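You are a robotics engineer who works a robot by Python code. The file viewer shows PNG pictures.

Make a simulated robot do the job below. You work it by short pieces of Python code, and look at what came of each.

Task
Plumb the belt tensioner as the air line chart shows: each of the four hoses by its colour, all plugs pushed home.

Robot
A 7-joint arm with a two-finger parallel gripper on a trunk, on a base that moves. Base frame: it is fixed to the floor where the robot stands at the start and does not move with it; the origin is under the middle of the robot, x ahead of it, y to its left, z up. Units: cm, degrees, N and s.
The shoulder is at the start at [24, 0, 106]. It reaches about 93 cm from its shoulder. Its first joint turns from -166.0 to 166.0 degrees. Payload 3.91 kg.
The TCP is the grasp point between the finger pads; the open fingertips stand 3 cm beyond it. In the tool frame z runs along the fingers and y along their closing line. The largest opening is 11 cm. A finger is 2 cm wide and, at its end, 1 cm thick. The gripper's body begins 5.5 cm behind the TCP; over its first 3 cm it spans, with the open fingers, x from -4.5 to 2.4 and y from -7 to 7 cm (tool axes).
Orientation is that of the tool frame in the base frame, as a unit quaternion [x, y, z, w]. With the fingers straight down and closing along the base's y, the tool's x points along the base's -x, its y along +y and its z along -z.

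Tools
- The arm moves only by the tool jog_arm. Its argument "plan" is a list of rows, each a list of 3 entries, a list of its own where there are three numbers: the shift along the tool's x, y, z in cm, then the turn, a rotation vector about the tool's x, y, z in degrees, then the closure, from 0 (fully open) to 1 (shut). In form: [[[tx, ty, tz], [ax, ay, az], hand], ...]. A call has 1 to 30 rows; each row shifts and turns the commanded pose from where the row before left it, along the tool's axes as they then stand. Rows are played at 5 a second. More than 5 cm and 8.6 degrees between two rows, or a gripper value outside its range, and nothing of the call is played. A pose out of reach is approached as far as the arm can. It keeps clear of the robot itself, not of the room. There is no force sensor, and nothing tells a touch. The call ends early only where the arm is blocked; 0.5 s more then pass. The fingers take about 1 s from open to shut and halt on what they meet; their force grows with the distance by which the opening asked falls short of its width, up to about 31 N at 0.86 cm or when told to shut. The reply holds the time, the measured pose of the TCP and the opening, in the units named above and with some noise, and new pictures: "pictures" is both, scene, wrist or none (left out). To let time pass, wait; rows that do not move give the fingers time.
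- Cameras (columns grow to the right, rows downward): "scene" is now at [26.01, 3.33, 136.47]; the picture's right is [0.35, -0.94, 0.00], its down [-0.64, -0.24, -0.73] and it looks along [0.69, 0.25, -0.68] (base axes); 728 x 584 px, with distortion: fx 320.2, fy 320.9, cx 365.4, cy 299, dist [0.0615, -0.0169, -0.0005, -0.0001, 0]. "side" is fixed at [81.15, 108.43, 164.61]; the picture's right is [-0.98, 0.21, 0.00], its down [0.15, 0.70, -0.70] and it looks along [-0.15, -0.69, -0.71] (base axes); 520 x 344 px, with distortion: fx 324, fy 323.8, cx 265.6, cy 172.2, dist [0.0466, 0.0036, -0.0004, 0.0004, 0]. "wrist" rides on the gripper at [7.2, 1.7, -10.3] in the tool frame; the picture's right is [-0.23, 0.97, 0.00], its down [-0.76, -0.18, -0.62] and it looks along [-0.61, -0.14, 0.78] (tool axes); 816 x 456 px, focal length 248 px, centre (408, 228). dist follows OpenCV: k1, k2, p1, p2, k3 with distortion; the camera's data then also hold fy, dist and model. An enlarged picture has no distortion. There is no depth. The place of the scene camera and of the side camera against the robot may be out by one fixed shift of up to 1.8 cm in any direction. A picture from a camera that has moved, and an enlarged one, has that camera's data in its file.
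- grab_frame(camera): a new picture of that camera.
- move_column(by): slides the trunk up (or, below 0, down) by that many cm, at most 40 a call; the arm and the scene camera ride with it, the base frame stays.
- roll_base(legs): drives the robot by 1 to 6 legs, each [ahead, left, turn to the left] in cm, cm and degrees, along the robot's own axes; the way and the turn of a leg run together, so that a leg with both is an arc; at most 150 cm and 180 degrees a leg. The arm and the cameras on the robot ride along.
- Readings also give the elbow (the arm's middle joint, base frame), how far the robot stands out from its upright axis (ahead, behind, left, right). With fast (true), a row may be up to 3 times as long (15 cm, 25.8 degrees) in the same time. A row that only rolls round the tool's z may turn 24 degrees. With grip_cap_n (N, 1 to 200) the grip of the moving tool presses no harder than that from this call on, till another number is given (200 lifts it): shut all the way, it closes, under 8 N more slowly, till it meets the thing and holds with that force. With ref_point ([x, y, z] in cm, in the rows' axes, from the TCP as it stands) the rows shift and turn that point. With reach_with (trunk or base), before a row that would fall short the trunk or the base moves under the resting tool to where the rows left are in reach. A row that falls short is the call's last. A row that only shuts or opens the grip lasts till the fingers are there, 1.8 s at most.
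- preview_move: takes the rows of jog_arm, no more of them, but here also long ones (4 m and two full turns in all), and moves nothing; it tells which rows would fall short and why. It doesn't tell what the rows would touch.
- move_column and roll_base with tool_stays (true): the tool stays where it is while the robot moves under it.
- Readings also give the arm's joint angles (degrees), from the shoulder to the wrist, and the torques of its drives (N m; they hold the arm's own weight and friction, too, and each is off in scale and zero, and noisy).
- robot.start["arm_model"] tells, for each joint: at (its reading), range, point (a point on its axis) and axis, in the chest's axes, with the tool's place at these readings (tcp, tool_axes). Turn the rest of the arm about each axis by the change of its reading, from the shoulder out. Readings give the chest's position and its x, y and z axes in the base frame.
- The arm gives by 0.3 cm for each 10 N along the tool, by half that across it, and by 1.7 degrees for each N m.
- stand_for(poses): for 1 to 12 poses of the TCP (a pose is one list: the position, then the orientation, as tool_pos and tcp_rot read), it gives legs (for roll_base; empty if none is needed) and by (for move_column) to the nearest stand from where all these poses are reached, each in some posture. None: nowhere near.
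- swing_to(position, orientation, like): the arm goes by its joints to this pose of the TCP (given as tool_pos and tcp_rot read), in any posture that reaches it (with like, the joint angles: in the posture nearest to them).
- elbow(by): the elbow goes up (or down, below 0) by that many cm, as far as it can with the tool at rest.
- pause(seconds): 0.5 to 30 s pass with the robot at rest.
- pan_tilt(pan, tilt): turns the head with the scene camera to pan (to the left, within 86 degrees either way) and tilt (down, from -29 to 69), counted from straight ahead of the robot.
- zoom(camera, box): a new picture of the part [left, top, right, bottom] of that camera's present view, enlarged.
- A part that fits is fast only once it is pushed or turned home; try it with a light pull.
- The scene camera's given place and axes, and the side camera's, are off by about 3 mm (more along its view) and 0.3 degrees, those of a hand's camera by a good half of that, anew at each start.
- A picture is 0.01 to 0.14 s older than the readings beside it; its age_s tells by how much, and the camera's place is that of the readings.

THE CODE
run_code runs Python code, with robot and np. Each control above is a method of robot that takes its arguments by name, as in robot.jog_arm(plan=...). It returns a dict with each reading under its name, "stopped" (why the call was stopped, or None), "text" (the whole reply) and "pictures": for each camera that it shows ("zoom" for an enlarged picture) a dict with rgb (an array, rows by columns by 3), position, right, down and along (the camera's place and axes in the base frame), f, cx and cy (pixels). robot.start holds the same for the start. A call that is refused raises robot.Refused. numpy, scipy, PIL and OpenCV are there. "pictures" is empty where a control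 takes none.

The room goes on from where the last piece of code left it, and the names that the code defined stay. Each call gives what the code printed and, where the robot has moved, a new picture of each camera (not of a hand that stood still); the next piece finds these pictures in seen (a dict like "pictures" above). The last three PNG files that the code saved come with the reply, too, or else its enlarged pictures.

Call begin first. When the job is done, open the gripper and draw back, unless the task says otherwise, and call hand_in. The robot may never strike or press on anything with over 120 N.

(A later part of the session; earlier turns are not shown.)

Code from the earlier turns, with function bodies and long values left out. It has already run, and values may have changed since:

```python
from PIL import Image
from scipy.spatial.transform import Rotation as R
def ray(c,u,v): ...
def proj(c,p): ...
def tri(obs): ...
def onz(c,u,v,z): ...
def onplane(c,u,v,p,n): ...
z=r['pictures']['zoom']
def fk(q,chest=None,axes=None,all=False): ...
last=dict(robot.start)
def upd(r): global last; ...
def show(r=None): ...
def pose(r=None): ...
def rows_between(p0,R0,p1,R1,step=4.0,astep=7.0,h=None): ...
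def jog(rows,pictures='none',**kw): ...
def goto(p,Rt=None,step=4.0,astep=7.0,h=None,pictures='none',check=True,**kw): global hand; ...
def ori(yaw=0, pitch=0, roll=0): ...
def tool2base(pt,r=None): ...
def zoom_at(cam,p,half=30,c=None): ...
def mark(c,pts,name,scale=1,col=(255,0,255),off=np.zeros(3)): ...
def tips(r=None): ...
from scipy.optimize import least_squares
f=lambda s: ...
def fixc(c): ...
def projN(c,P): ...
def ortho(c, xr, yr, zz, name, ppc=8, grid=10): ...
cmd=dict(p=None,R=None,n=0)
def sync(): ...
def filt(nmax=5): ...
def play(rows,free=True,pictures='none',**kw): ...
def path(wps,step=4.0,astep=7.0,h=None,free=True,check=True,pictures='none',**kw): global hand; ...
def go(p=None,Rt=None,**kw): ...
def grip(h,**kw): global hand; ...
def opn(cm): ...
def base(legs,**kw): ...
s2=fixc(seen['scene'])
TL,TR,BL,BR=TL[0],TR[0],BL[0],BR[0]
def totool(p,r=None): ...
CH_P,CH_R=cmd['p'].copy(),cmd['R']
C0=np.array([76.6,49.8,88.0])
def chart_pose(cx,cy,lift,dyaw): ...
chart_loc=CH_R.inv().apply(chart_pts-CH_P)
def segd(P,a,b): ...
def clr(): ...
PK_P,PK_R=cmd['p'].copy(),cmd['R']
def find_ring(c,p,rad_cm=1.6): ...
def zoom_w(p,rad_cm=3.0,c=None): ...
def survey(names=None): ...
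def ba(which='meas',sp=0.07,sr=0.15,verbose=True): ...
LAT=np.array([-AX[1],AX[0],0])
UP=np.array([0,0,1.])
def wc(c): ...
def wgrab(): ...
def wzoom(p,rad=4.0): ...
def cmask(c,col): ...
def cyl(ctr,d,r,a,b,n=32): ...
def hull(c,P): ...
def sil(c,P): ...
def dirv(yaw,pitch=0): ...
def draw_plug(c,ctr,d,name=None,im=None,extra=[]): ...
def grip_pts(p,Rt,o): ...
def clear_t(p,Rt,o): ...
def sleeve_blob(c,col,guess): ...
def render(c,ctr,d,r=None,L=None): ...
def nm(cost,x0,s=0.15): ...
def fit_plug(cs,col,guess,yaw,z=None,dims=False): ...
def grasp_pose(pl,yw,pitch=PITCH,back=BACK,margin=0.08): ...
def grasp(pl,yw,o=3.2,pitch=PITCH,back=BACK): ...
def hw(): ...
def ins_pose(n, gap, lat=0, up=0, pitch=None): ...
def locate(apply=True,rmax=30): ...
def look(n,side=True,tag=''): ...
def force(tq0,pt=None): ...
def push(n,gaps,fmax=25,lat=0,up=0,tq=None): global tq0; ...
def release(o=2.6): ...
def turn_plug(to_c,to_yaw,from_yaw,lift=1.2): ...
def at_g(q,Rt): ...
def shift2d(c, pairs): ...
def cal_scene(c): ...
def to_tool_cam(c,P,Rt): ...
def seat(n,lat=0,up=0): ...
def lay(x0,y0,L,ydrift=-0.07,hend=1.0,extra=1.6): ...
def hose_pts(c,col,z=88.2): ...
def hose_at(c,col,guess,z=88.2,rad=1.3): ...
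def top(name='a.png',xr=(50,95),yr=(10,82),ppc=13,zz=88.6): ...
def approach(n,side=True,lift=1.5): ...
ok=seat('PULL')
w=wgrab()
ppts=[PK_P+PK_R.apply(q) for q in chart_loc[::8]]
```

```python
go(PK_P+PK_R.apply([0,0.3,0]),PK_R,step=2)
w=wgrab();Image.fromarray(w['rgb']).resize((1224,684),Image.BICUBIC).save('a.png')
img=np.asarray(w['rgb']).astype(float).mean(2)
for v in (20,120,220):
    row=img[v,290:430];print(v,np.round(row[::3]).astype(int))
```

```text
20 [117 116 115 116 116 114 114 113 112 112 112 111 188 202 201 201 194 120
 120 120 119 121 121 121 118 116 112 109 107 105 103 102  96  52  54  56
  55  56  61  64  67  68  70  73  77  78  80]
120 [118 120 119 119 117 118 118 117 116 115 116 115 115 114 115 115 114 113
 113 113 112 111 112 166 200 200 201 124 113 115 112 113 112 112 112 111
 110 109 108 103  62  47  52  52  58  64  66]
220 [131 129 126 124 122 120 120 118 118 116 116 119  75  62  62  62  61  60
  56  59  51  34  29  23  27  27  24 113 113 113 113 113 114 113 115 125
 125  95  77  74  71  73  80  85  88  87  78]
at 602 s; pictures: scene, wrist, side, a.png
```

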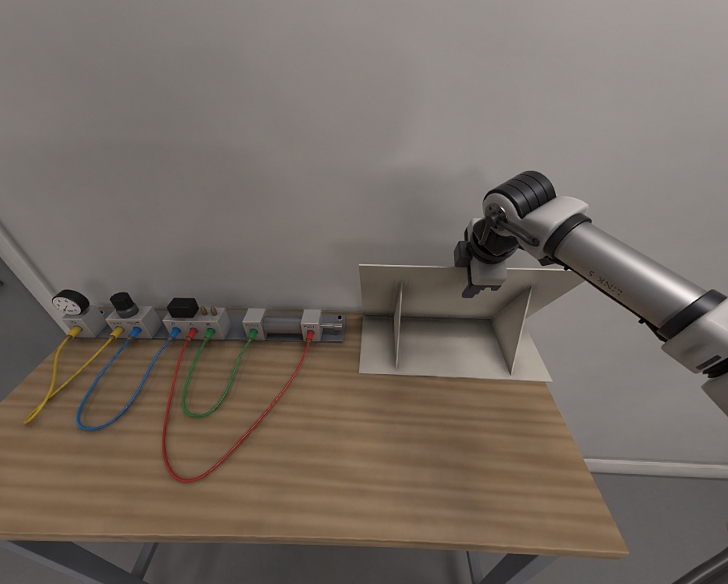

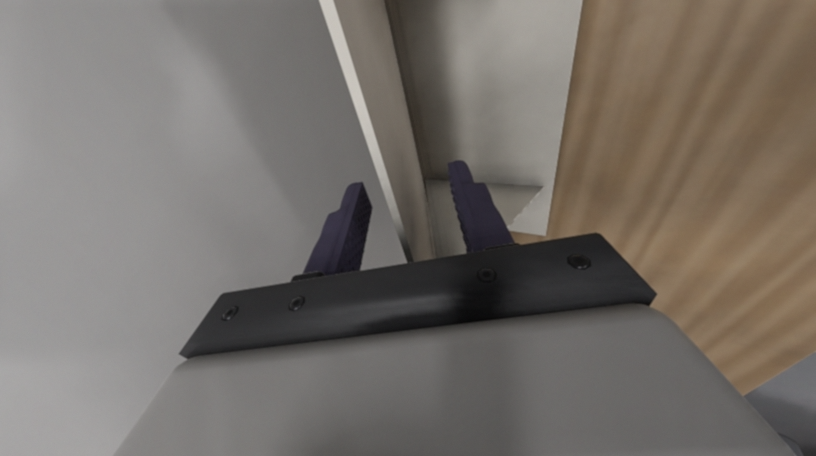

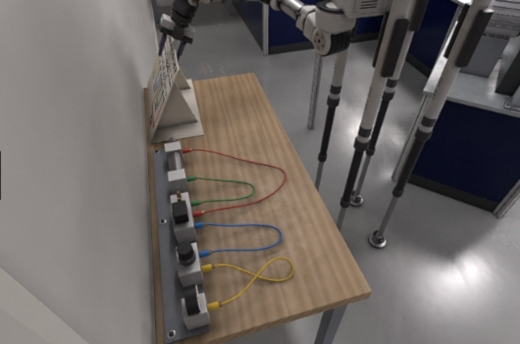

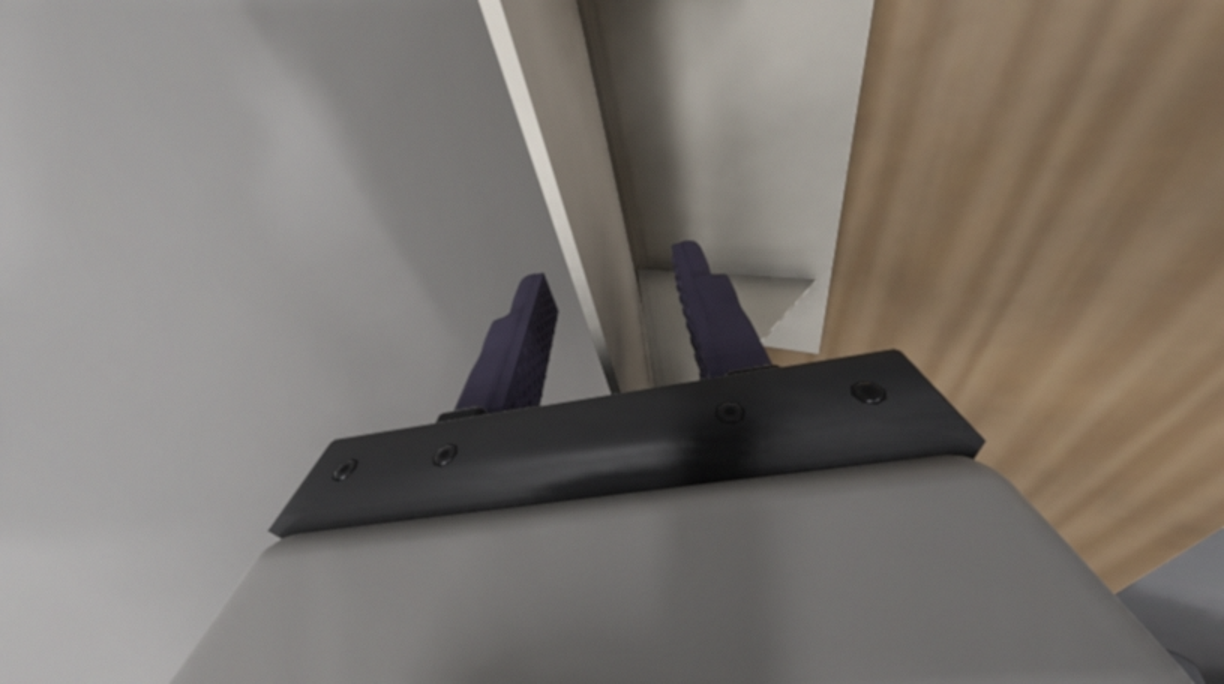

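```python
go(cmd['p']+cmd['R'].apply([0,0.15,0]),None)
grip(opn(1.6));grip(1.0,grip_cap_n=200);show()
off=cmd['p']-PK_P;print(off)
go(cmd['p']+[-0.5,0,1.5],None,step=0.5,free=False)
go(*chart_pose(92,-10,3.5,-190),step=1.0)
go(*chart_pose(88,-10,4.2,-190),step=1.5);clr()
for cx,dy in [(83,-175),(79,-155),(78,-135),(78,-115),(78,-95),(78,-75),(78,-55),(78,-35),(77,-15)]:
    path([chart_pose(cx,-10,4.2,dy)],step=2.0,astep=3.4)
    if clr()<11: break
```

```text
t 603.7 pos [91.42, -9.73, 111.74] rot [0.705, -0.662, 0.175, -0.187] open 0.3 stopped None
  q [71.5, 98.9, -77.8, 106.2, -94.3, 74.3, 124.4] tq [0.24, 14.88, 7.78, -1.08, -0.09, -0.05, -0.06] elbow [51.12, -28.88, 123.29] base [11.92, 3.64, 0.2] chest [26.16, 3.43, 116.85]
[-0.42 -0.03 -0.19]
  clearance [44.4, 39.2, 29.4, 17.1] q [80.9, 101.4, -69.9, 117.0, -87.5, 78.7, 126.8] elbow [45.07, -30.26, 125.34]
  clearance [35.4, 37.9, 31.8, 17.2] q [88.5, 96.0, -65.3, 121.6, -80.5, 79.9, 108.5] elbow [40.45, -32.13, 122.22]
  clearance [25.4, 28.0, 31.5, 17.2] q [92.1, 90.0, -62.1, 120.6, -72.0, 84.7, 84.1] elbow [38.16, -32.56, 118.72]
  clearance [20.8, 21.1, 27.3, 17.2] q [88.8, 87.1, -61.2, 113.0, -65.6, 92.3, 61.7] elbow [39.98, -32.22, 116.99]
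  clearance [18.9, 17.1, 20.9, 16.8] q [83.0, 87.3, -62.1, 103.7, -61.2, 100.0, 41.1] elbow [43.87, -31.87, 116.74]
  clearance [21.3, 14.9, 14.5, 14.6] q [79.3, 95.7, -70.2, 94.7, -53.2, 102.2, 17.8] elbow [46.73, -30.86, 121.46]
  clearance [26.5, 14.6, 10.8, 11.0] q [73.4, 103.5, -79.0, 86.6, -47.4, 106.3, -5.6] elbow [49.74, -28.75, 125.65]
at 617 s; pictures: scene, wrist, side
```

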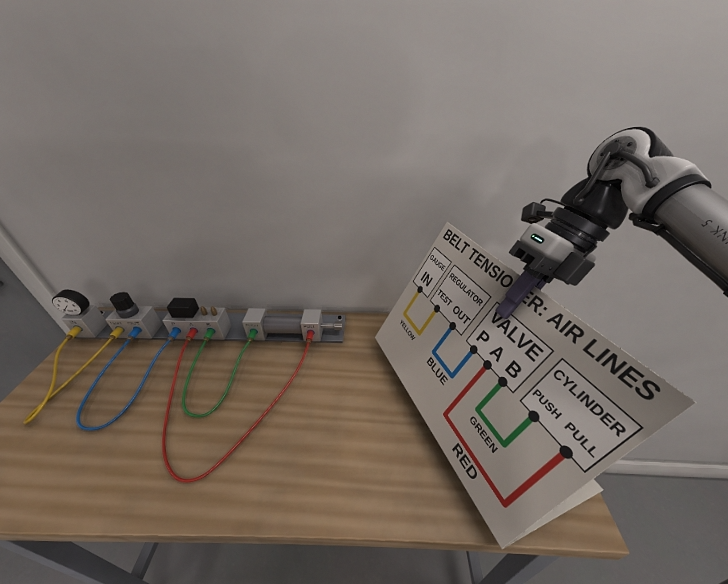

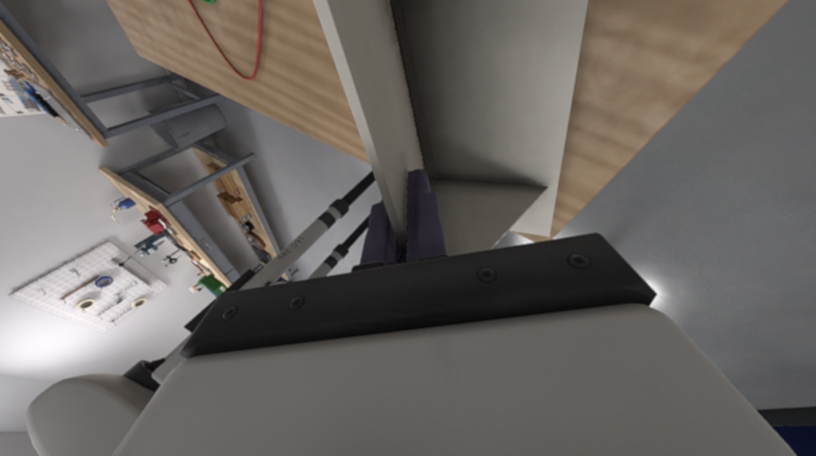

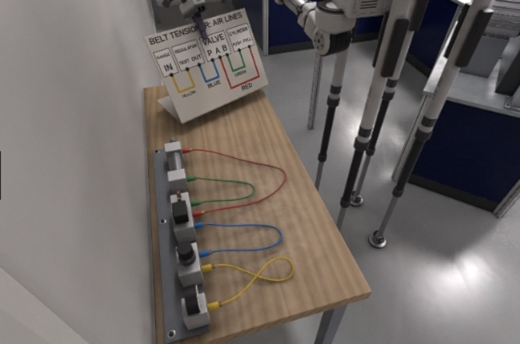

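```python
r=upd(robot.elbow(by=5));print(r['stopped']);clr()
for a_ in [(78,-10,4.2,-55),(78,-10,4.2,-35),(76,-6,4.2,-18),(72,4,4.8,-9),(70,16,5.2,-8.7)]:
    go(*chart_pose(*a_),step=2.0,astep=3.4)
    if clr()<10: break
show()
```

```text
None
  clearance [27.6, 17.6, 14.0, 14.0] q [74.5, 111.7, -87.4, 86.6, -40.0, 100.5, -11.6] elbow [48.74, -27.54, 130.33]
  clearance [32.8, 18.6, 13.5, 13.3] q [67.1, 109.9, -87.2, 81.1, -45.0, 110.0, -26.8] elbow [52.83, -26.49, 129.16]
  clearance [36.9, 23.7, 16.8, 14.2] q [60.6, 112.2, -91.0, 78.1, -47.8, 115.2, -44.9] elbow [56.01, -23.73, 130.3]
  clearance [35.6, 26.1, 18.3, 14.4] q [57.4, 114.0, -90.0, 86.2, -48.8, 115.7, -52.1] elbow [57.34, -22.24, 131.27]
  clearance [32.1, 24.3, 17.8, 14.9] q [51.7, 116.4, -86.3, 97.6, -42.8, 110.9, -44.0] elbow [59.06, -19.53, 132.98]
  clearance [29.4, 20.2, 15.4, 14.6] q [37.9, 115.7, -85.2, 97.9, -38.8, 106.3, -29.4] elbow [63.99, -13.43, 132.77]
t 625.6 pos [73.89, 15.94, 116.87] rot [0.655, 0.713, -0.185, -0.17] open 0.3 stopped None
  q [37.9, 115.7, -85.2, 97.9, -38.8, 106.3, -29.4] tq [-0.73, 16.14, 8.68, -3.58, 0.92, 0.35, 0.02] elbow [63.99, -13.43, 132.77] base [11.92, 3.64, 0.2] chest [26.23, 3.47, 116.67]
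at 626 s; pictures: scene, wrist, side
```

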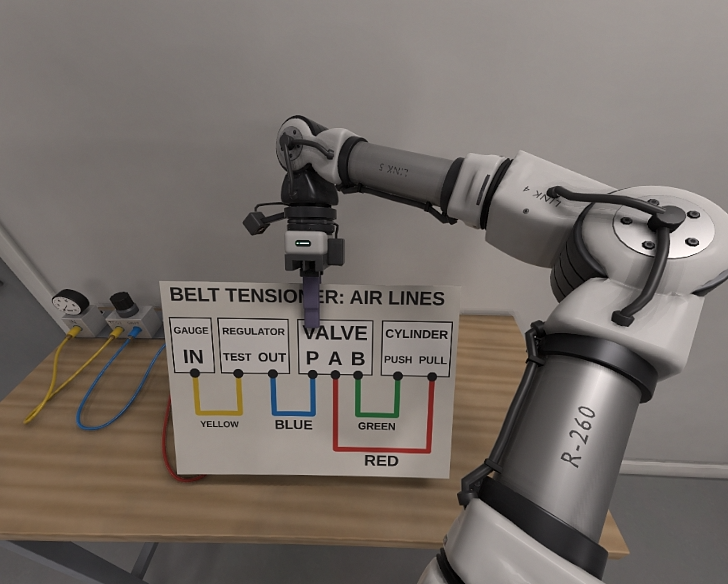

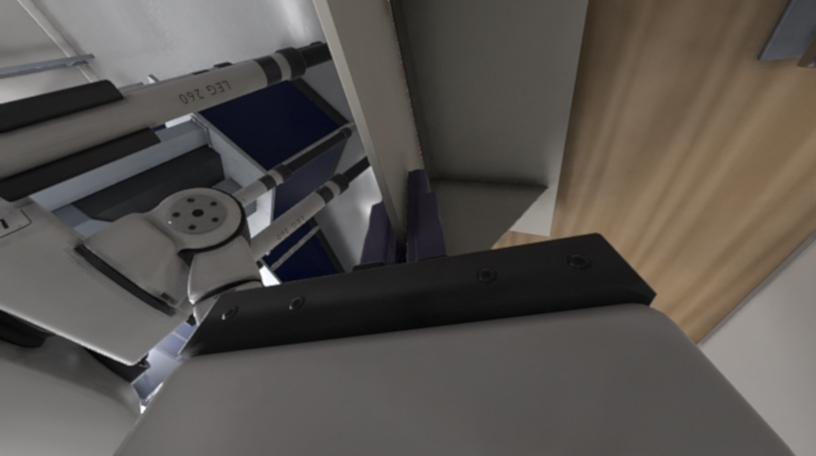

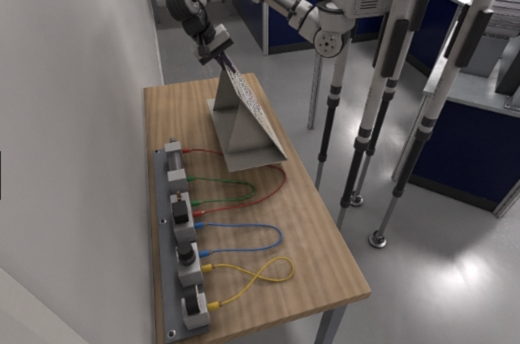

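```python
base([[0,22,0]]);show()
path([chart_pose(72.0,45,5.0,-8.7),chart_pose(72.6,47,3.5,-8.7),chart_pose(72.6,48.8,3.0,-8.7)],step=0.8);show();clr()
b=robot.zoom(camera='side',box=[150,150,370,330])['pictures']['zoom'];Image.fromarray(b['rgb']).resize((1040,694),Image.BICUBIC).save('b.png')
```

```text
base [11.89, 25.37, 0.2] None
t 628.0 pos [73.84, 37.8, 116.88] rot [0.654, 0.714, -0.184, -0.169] open 0.3 stopped None
  q [37.9, 115.7, -85.0, 97.9, -39.0, 106.4, -29.8] tq [-0.45, 15.26, 8.4, -3.35, 0.88, 0.34, -0.06] elbow [63.66, 8.38, 132.35] base [11.89, 25.37, 0.2] chest [26.09, 25.36, 116.78]
t 631.9 pos [76.88, 48.68, 114.83] rot [0.653, 0.715, -0.185, -0.169] open 0.3 stopped None
  q [18.8, 113.2, -91.6, 83.9, -41.1, 104.8, -26.5] tq [-0.52, 17.96, 8.29, -3.23, 0.73, 0.37, -0.08] elbow [68.65, 18.16, 131.11] base [11.89, 25.41, 0.3] chest [26.26, 25.39, 116.78]
  clearance [32.2, 19.9, 15.3, 14.8] q [18.8, 113.2, -91.6, 83.9, -41.1, 104.8, -26.5] elbow [68.65, 18.16, 131.11]
at 632 s; pictures: scene, wrist, side, b.png
```

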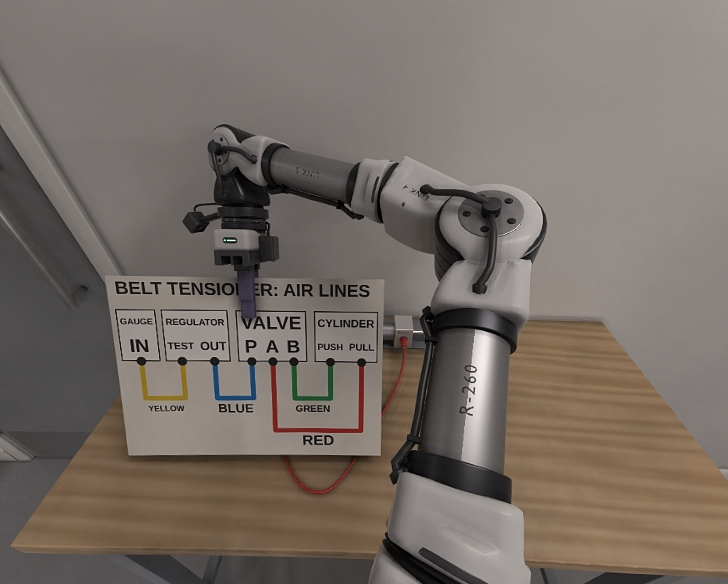

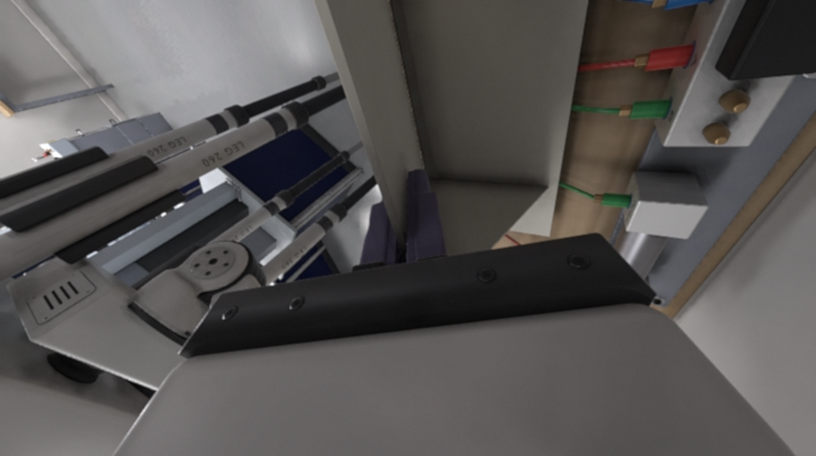

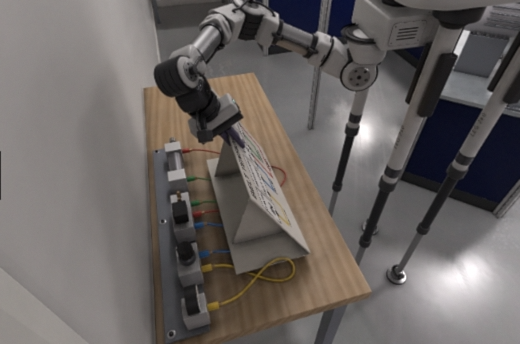

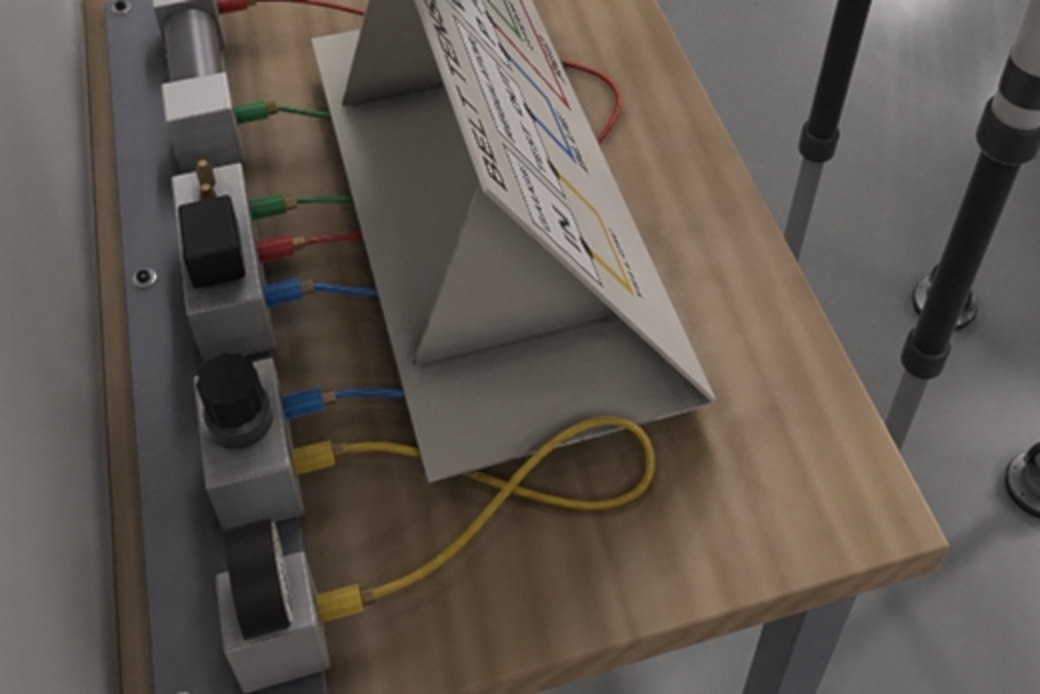

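```python
tq0=np.array(last['joint torques'])
for l in (2.0,1.4,1.0):
    go(*chart_pose(72.6,48.8,l,-8.7),step=0.3,free=False);print(l,force(tq0,np.array([0,0,20.])),last['tool_pos'])
b=robot.zoom(camera='side',box=[150,150,370,330])['pictures']['zoom'];Image.fromarray(b['rgb']).resize((1040,694),Image.BICUBIC).save('b.png')
W=robot.zoom(camera='wrist',box=[480,0,816,240])['pictures']['zoom'];Image.fromarray(W['rgb']).save('a.png')
```

```text
2.0 [-0.76  0.25 -1.57] [76.78, 48.68, 113.95]
1.4 [-0.73 -0.07 -0.74] [76.79, 48.76, 113.49]
1.0 [-1.52  0.15 -3.94] [76.81, 48.75, 113.0]
at 635 s; pictures: scene, wrist, side, b.png, a.png
```

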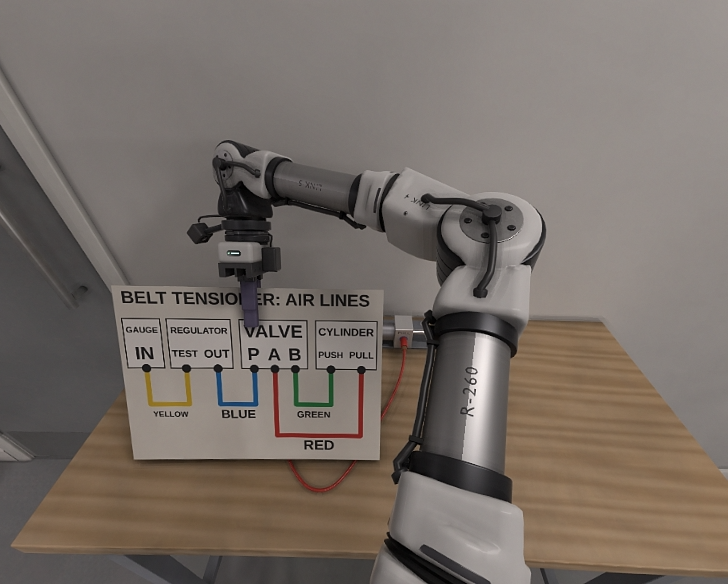

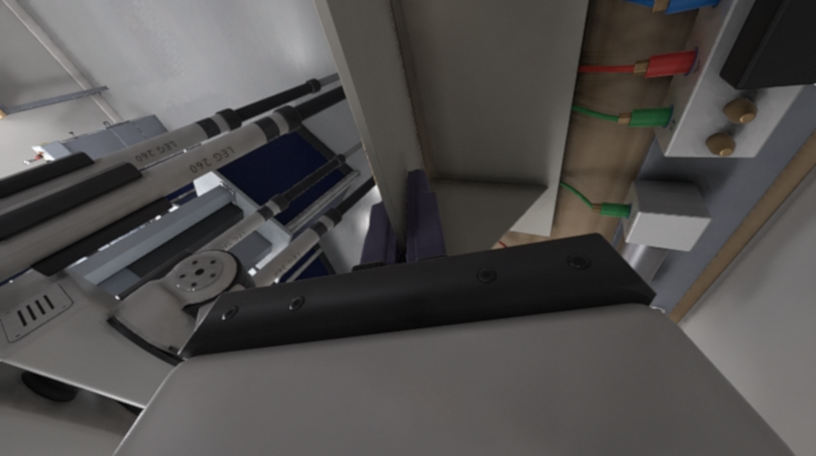

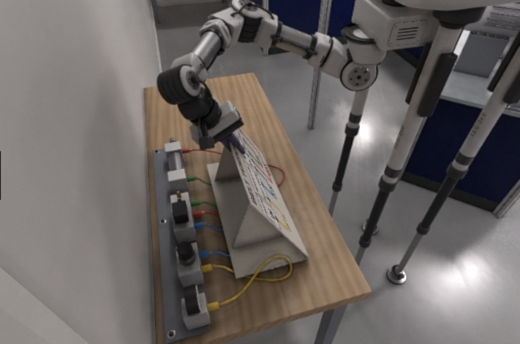

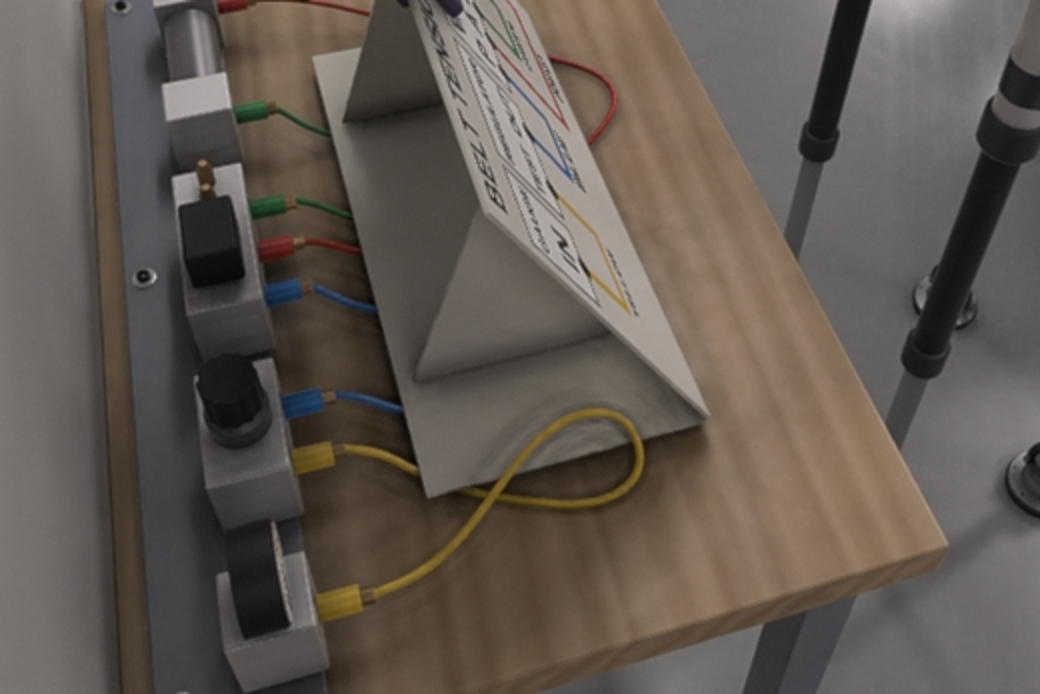

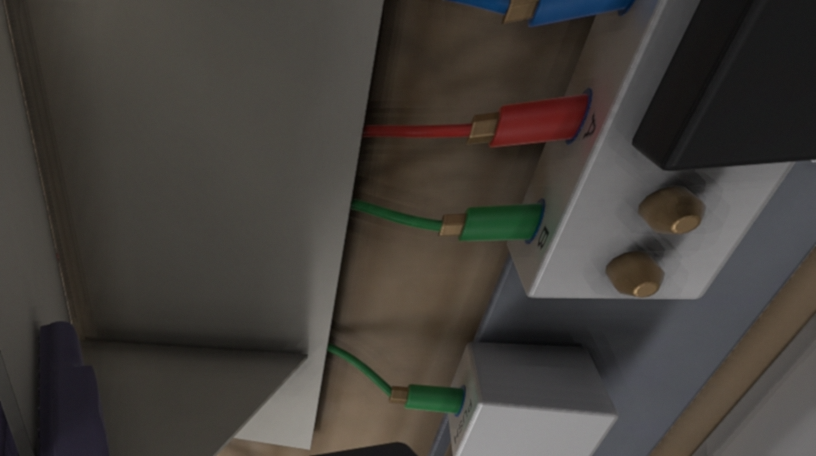

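```python
def board_y():
    w=wgrab();Image.fromarray(w['rgb']).save('a.png')
go(*chart_pose(72.6,48.8,0.85,-8.7),step=0.3,free=False)
grip(opn(1.2));upd(robot.pause(seconds=1))
w1=wgrab()
grip(opn(2.5));upd(robot.pause(seconds=1))
w2=wgrab()
grip(opn(5));upd(robot.pause(seconds=1.5))
w3=wgrab()
Image.fromarray(np.vstack([w['rgb'][:290] for w in (w1,w2,w3)])).save('a.png')
b=robot.zoom(camera='side',box=[150,150,370,330])['pictures']['zoom'];Image.fromarray(b['rgb']).resize((1040,694),Image.BICUBIC).save('b.png')
```

```text
at 641 s; pictures: scene, wrist, side, a.png, b.png
```

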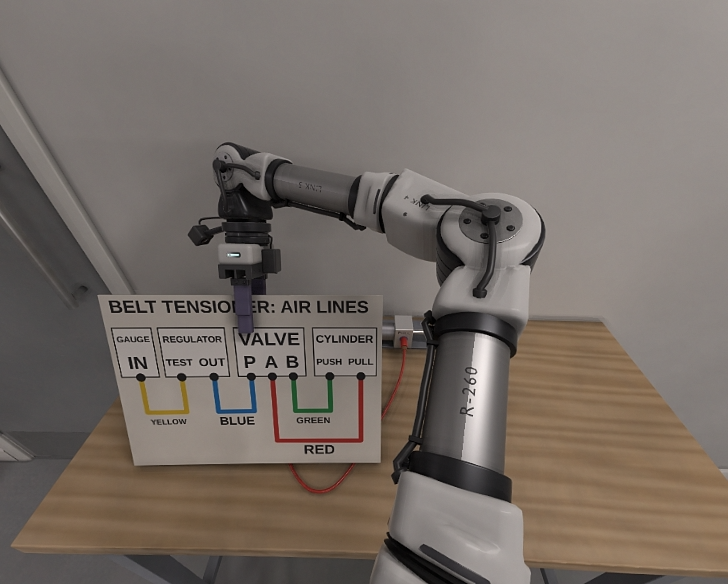

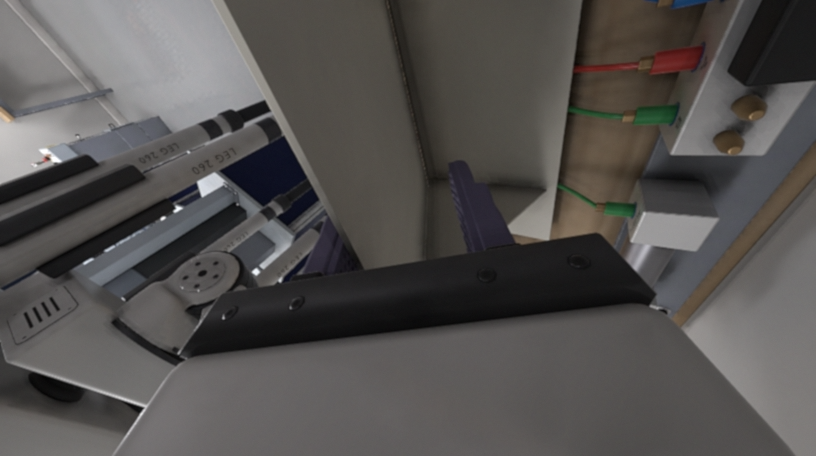

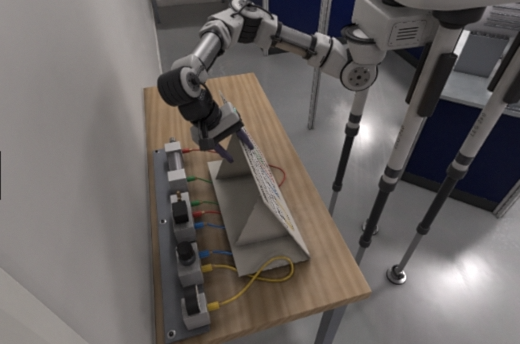

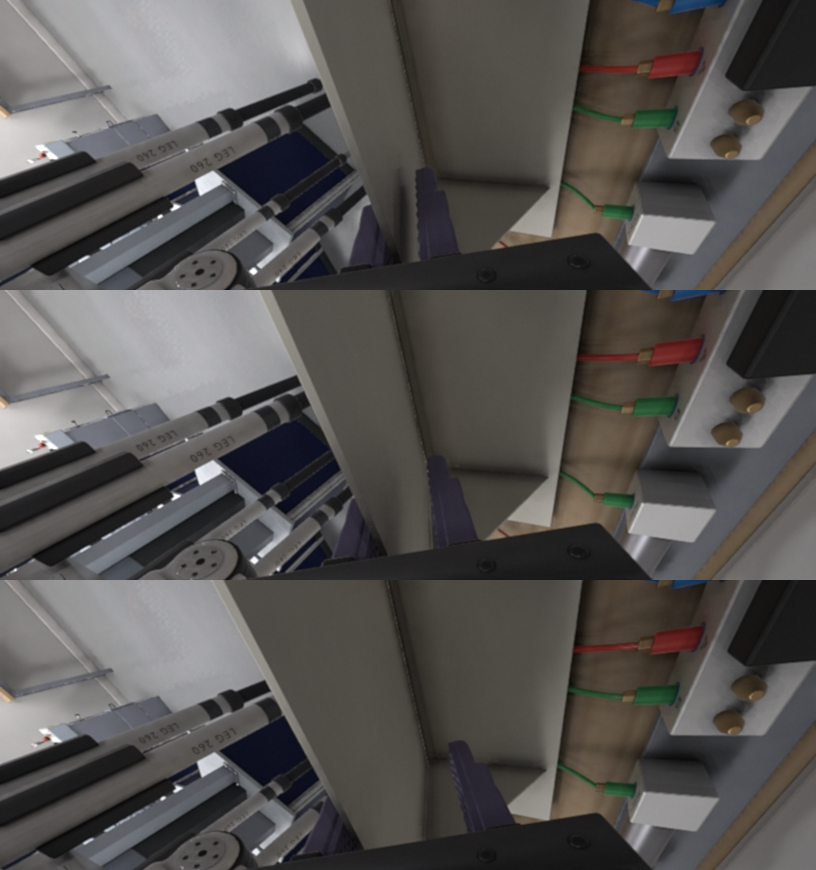

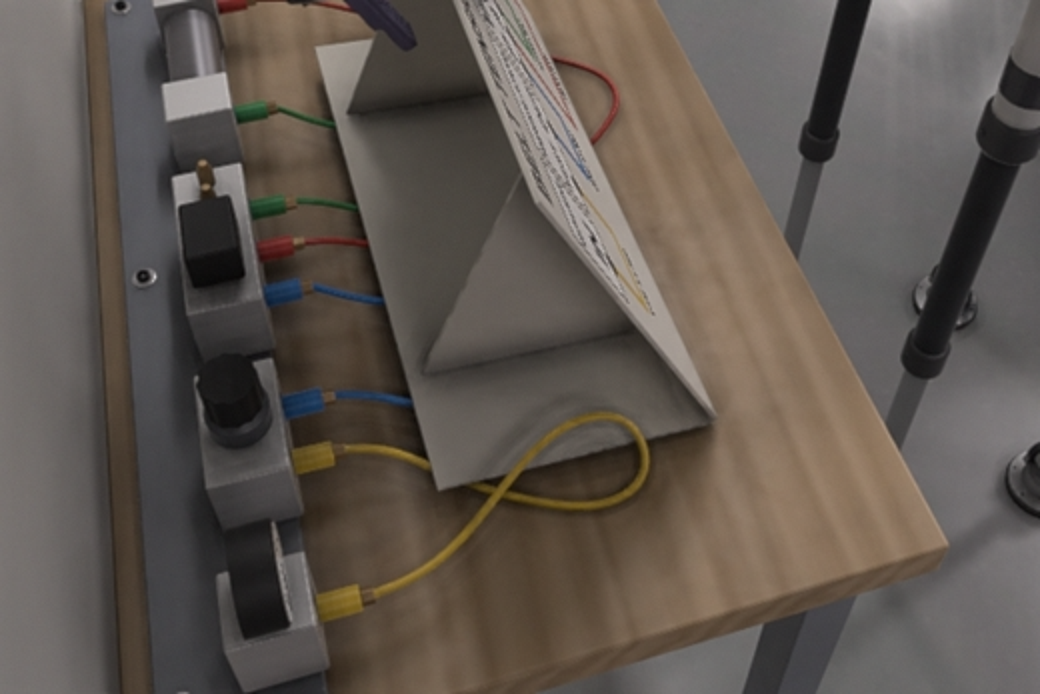

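```python
grip(opn(7));upd(robot.pause(seconds=1));w1=wgrab()
grip(opn(9));upd(robot.pause(seconds=1));w2=wgrab()
grip(opn(10.9));upd(robot.pause(seconds=2));w3=wgrab()
Image.fromarray(np.vstack([w['rgb'][:290] for w in (w1,w2,w3)])).save('a.png')
B1=robot.zoom(camera='side',box=[180,100,340,300])['pictures']['zoom'];Image.fromarray(B1['rgb']).resize((1040,694),Image.BICUBIC).save('b.png')
A1=robot.zoom(camera='scene',box=[80,260,410,490])['pictures']['zoom'];Image.fromarray(A1['rgb']).save('c.png')
```

```text
at 648 s; pictures: scene, wrist, side, a.png, b.png, c.png
```

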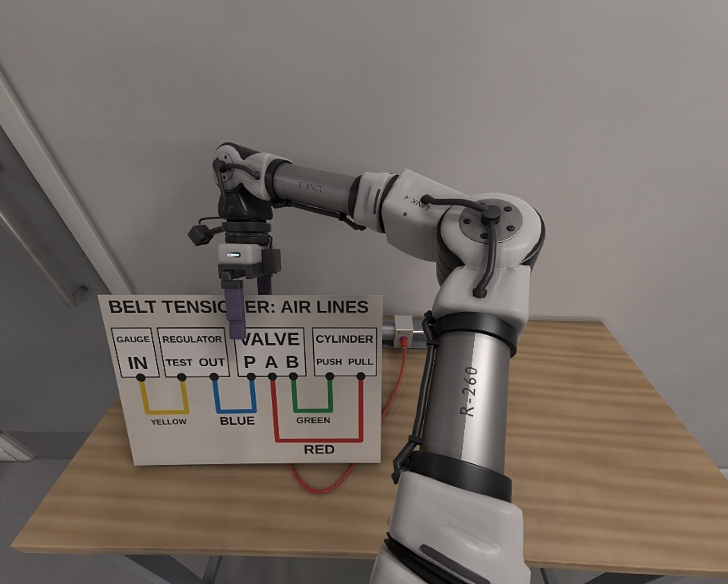

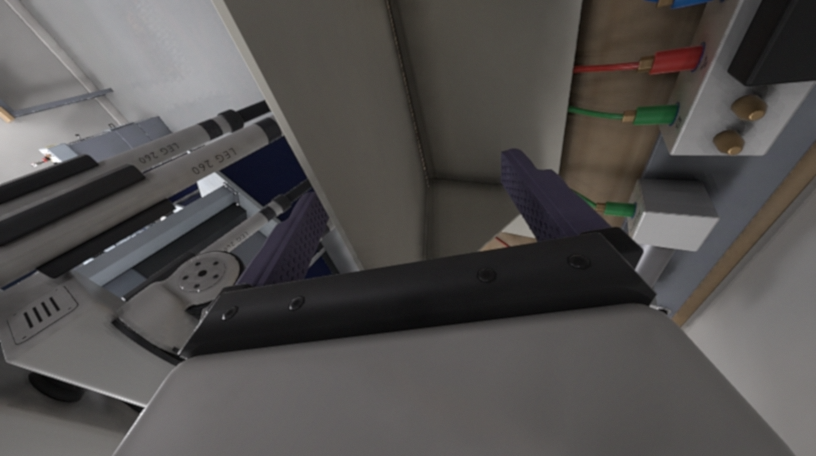

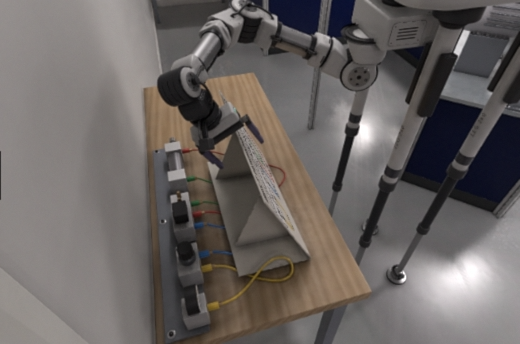

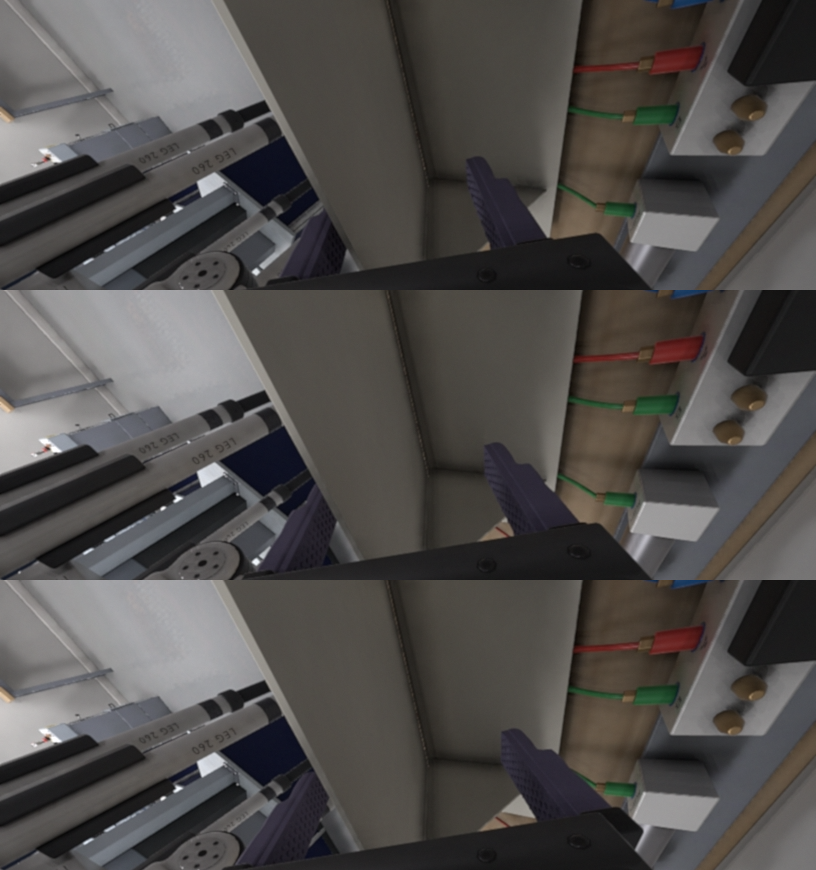

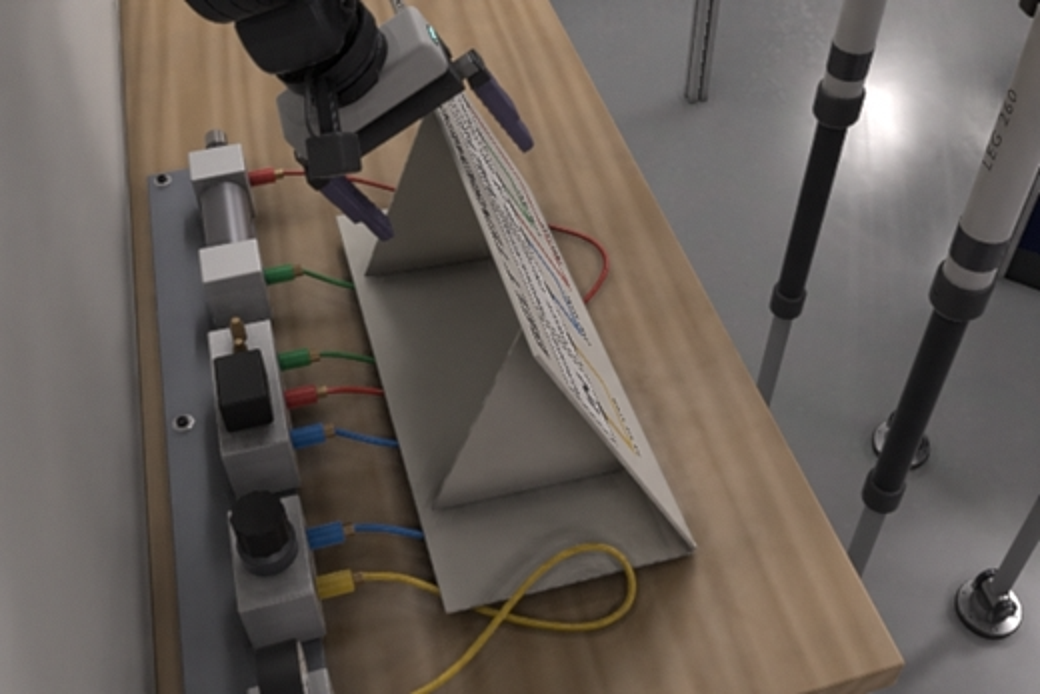

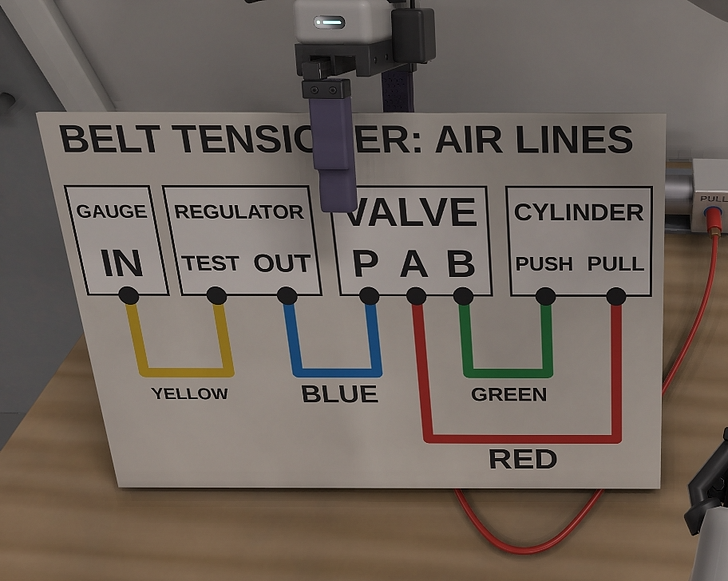

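```python
KL=onz(fixc(z),248,340,88.4);KR=np.array([90.89,31.48,88.15])
zf=fixc(z)
# original corners, each placed on the rays of the same cameras
orig=dict(TL=TL,TR=TR,BL=BL,BR=BR,KL=KL,KR=KR)
ob0=[(zf,'TL',263,207),(zf,'TR',161,24),(zf,'BL',364,289),(zf,'KL',248,340),(zf,'KR',163,149),(s2,'TL',107,284),(s2,'TR',371,266),(s2,'BL',141,457),(s2,'BR',380,424)]
def fitpose(ob):
    def res(x):
        Rr=R.from_rotvec(np.radians(x[3:]));out=[]
        for c,n,u,v in ob:
            p=C0+x[:3]+Rr.apply(orig[n]-C0);o,d=ray(c,u,v);out.append(np.cross(p-o,d))
        return np.concatenate(out)
    s=least_squares(res,np.zeros(6));return s.x,np.abs(s.fun).max()
x0,e0=fitpose(ob0);print('start',x0,e0)
def report(ob):
    x,e=fitpose(ob);print('now',x,e)
    T=lambda x,p:C0+x[:3]+R.from_rotvec(np.radians(x[3:])).apply(p-C0)
    for n,p in dict(base_centre=C0,front_edge=(BL+BR)/2,back_edge=(KL+KR)/2,com=C0+[-1.0,-0.2,9],box_centre=C0+[0,0,13.6],board_centre=(TL+TR+BL+BR)/4,top_edge=(TL+TR)/2,**orig).items():
        d=T(x,p)-T(x0,p);print('  ',n,d,round(float(np.linalg.norm(d)),2))
Bf,Af=fixc(B1),fixc(A1)
report([(Bf,'TL',535/2,357/2),(Bf,'BL',695/2,548/2),(Bf,'KL',446/2,613/2),(Bf,'KR',337/2,217/2),(Af,'TL',36,112),(Af,'TR',666,114),(Af,'BL',118,487),(Af,'BR',660,488)])
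```

```text
start [-0.1   0.04 -0.03  0.2   0.19 -0.13] 0.29799900889689823
now [-3.89 -0.74  1.19 -0.06 -4.85 -8.14] 0.5075280251652359
   base_centre [-3.79 -0.79  1.22] 4.06
   front_edge [-3.99  0.53  0.4 ] 4.05
   back_edge [-3.64 -2.09  2.03] 4.66
   com [-4.59 -0.55  1.1 ] 4.76
   box_centre [-4.98 -0.65  1.17] 5.16
   board_centre [-5.06 -0.36  0.99] 5.17
   top_edge [-6.12 -1.24  1.58] 6.44
   TL [-3.27 -0.75  1.18] 3.55
   TR [-8.97 -1.73  1.99] 9.35
   BL [-1.08  1.02 -0.01] 1.49
   BR [-6.9   0.04  0.81] 6.95
   KL [-0.73 -1.58  1.61] 2.37
   KR [-6.55 -2.59  2.45] 7.46
at 648 s; pictures: none, as the robot has not moved
```

```python
xn=np.array([-3.79,-0.78,1.22]);Rn=R.from_rotvec(np.radians([-0.06,-4.85,-8.14]))*R.from_rotvec(np.radians(x0[3:])).inv()
Gp,GR=C0+xn+Rn.apply(CH_P-C0),Rn*CH_R;print(Gp,cmd['p'])
go(Gp,GR,step=0.7,astep=2,h=opn(7))
w=wgrab();Image.fromarray(w['rgb']).resize((1224,684),Image.BICUBIC).save('a.png');show()
```

```text
[ 74.82  49.19 113.22] [ 76.69  48.66 112.59]
t 648.5 pos [74.78, 49.22, 113.32] rot [0.657, 0.725, -0.162, -0.131] open 7.02 stopped None
  q [20.4, 114.3, -91.0, 91.5, -44.3, 99.6, -23.2] tq [-0.48, 16.58, 7.92, -3.08, 0.46, 0.23, -0.04] elbow [68.27, 17.37, 131.65] base [11.89, 25.41, 0.3] chest [26.23, 25.39, 116.79]
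at 648 s; pictures: scene, wrist, side, a.png
```

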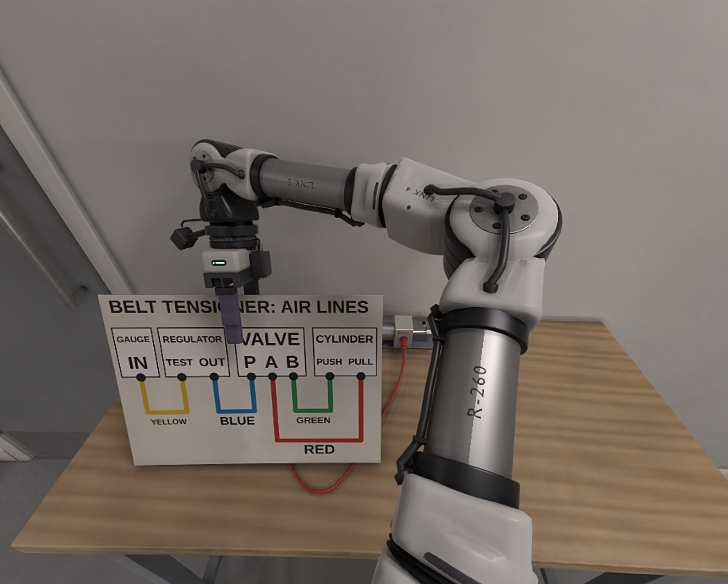

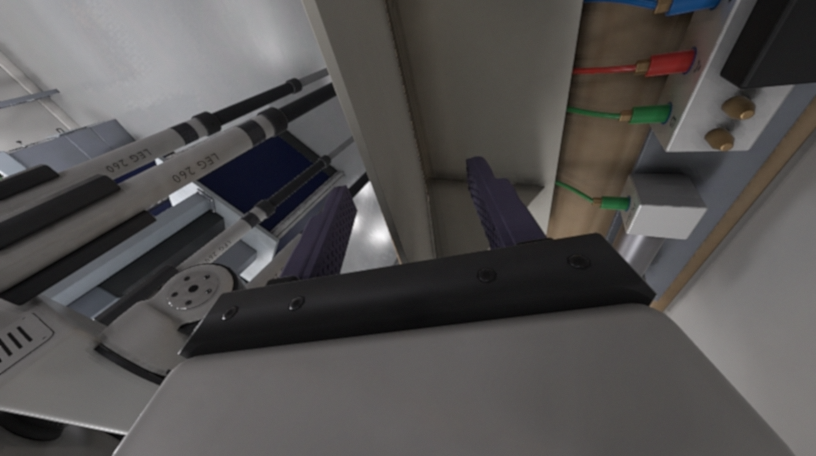

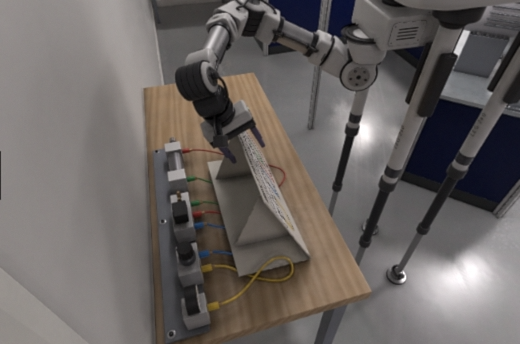

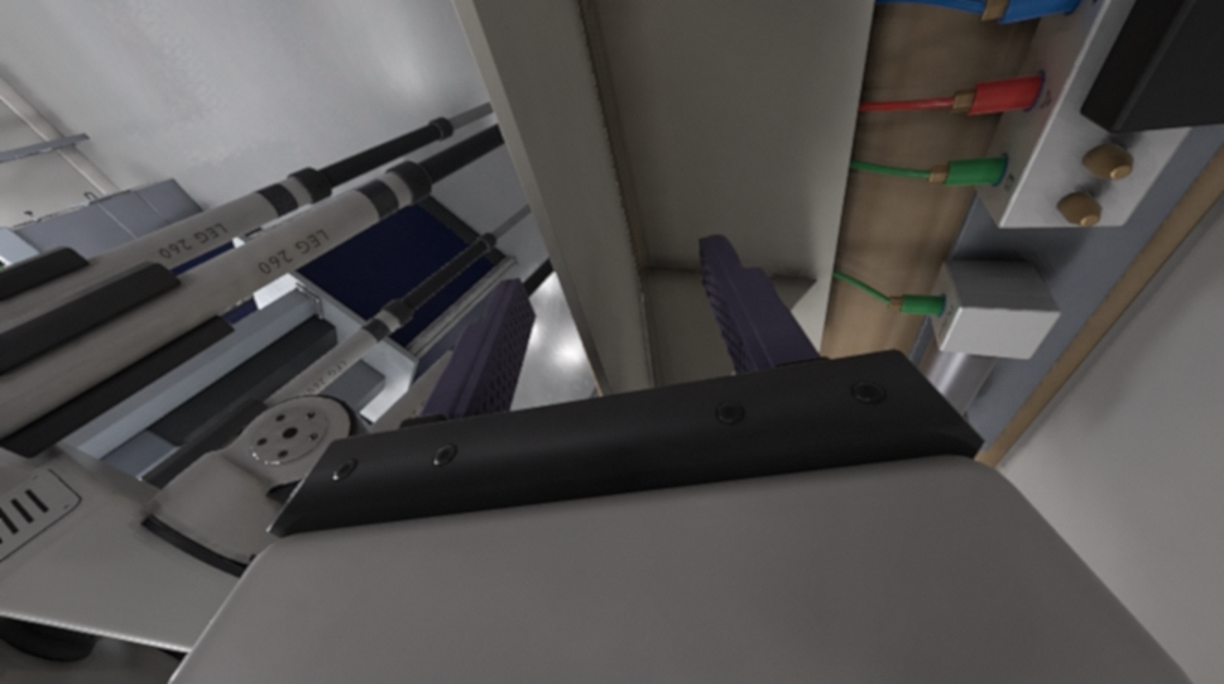

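```python
go(cmd['p']+cmd['R'].apply([0,-0.15,0]),None)
grip(opn(1.6));grip(1.0,grip_cap_n=200)
p0=cmd['p'].copy()
path([(p0+[0,0,1.8],None),(p0+[1.5,0.5,1.8],None),(p0+[1.5,0.5,0.15],None)],step=0.4,free=False)
grip(opn(1.2));upd(robot.pause(seconds=1));grip(opn(3));upd(robot.pause(seconds=1));grip(opn(7));upd(robot.pause(seconds=2))
B1=robot.zoom(camera='side',box=[180,100,340,300])['pictures']['zoom'];Image.fromarray(B1['rgb']).resize((1040,694),Image.BICUBIC).save('b.png')
A1=robot.zoom(camera='scene',box=[80,260,410,490])['pictures']['zoom'];Image.fromarray(A1['rgb']).save('c.png')
```

```text
at 661 s; pictures: scene, wrist, side, b.png, c.png
```

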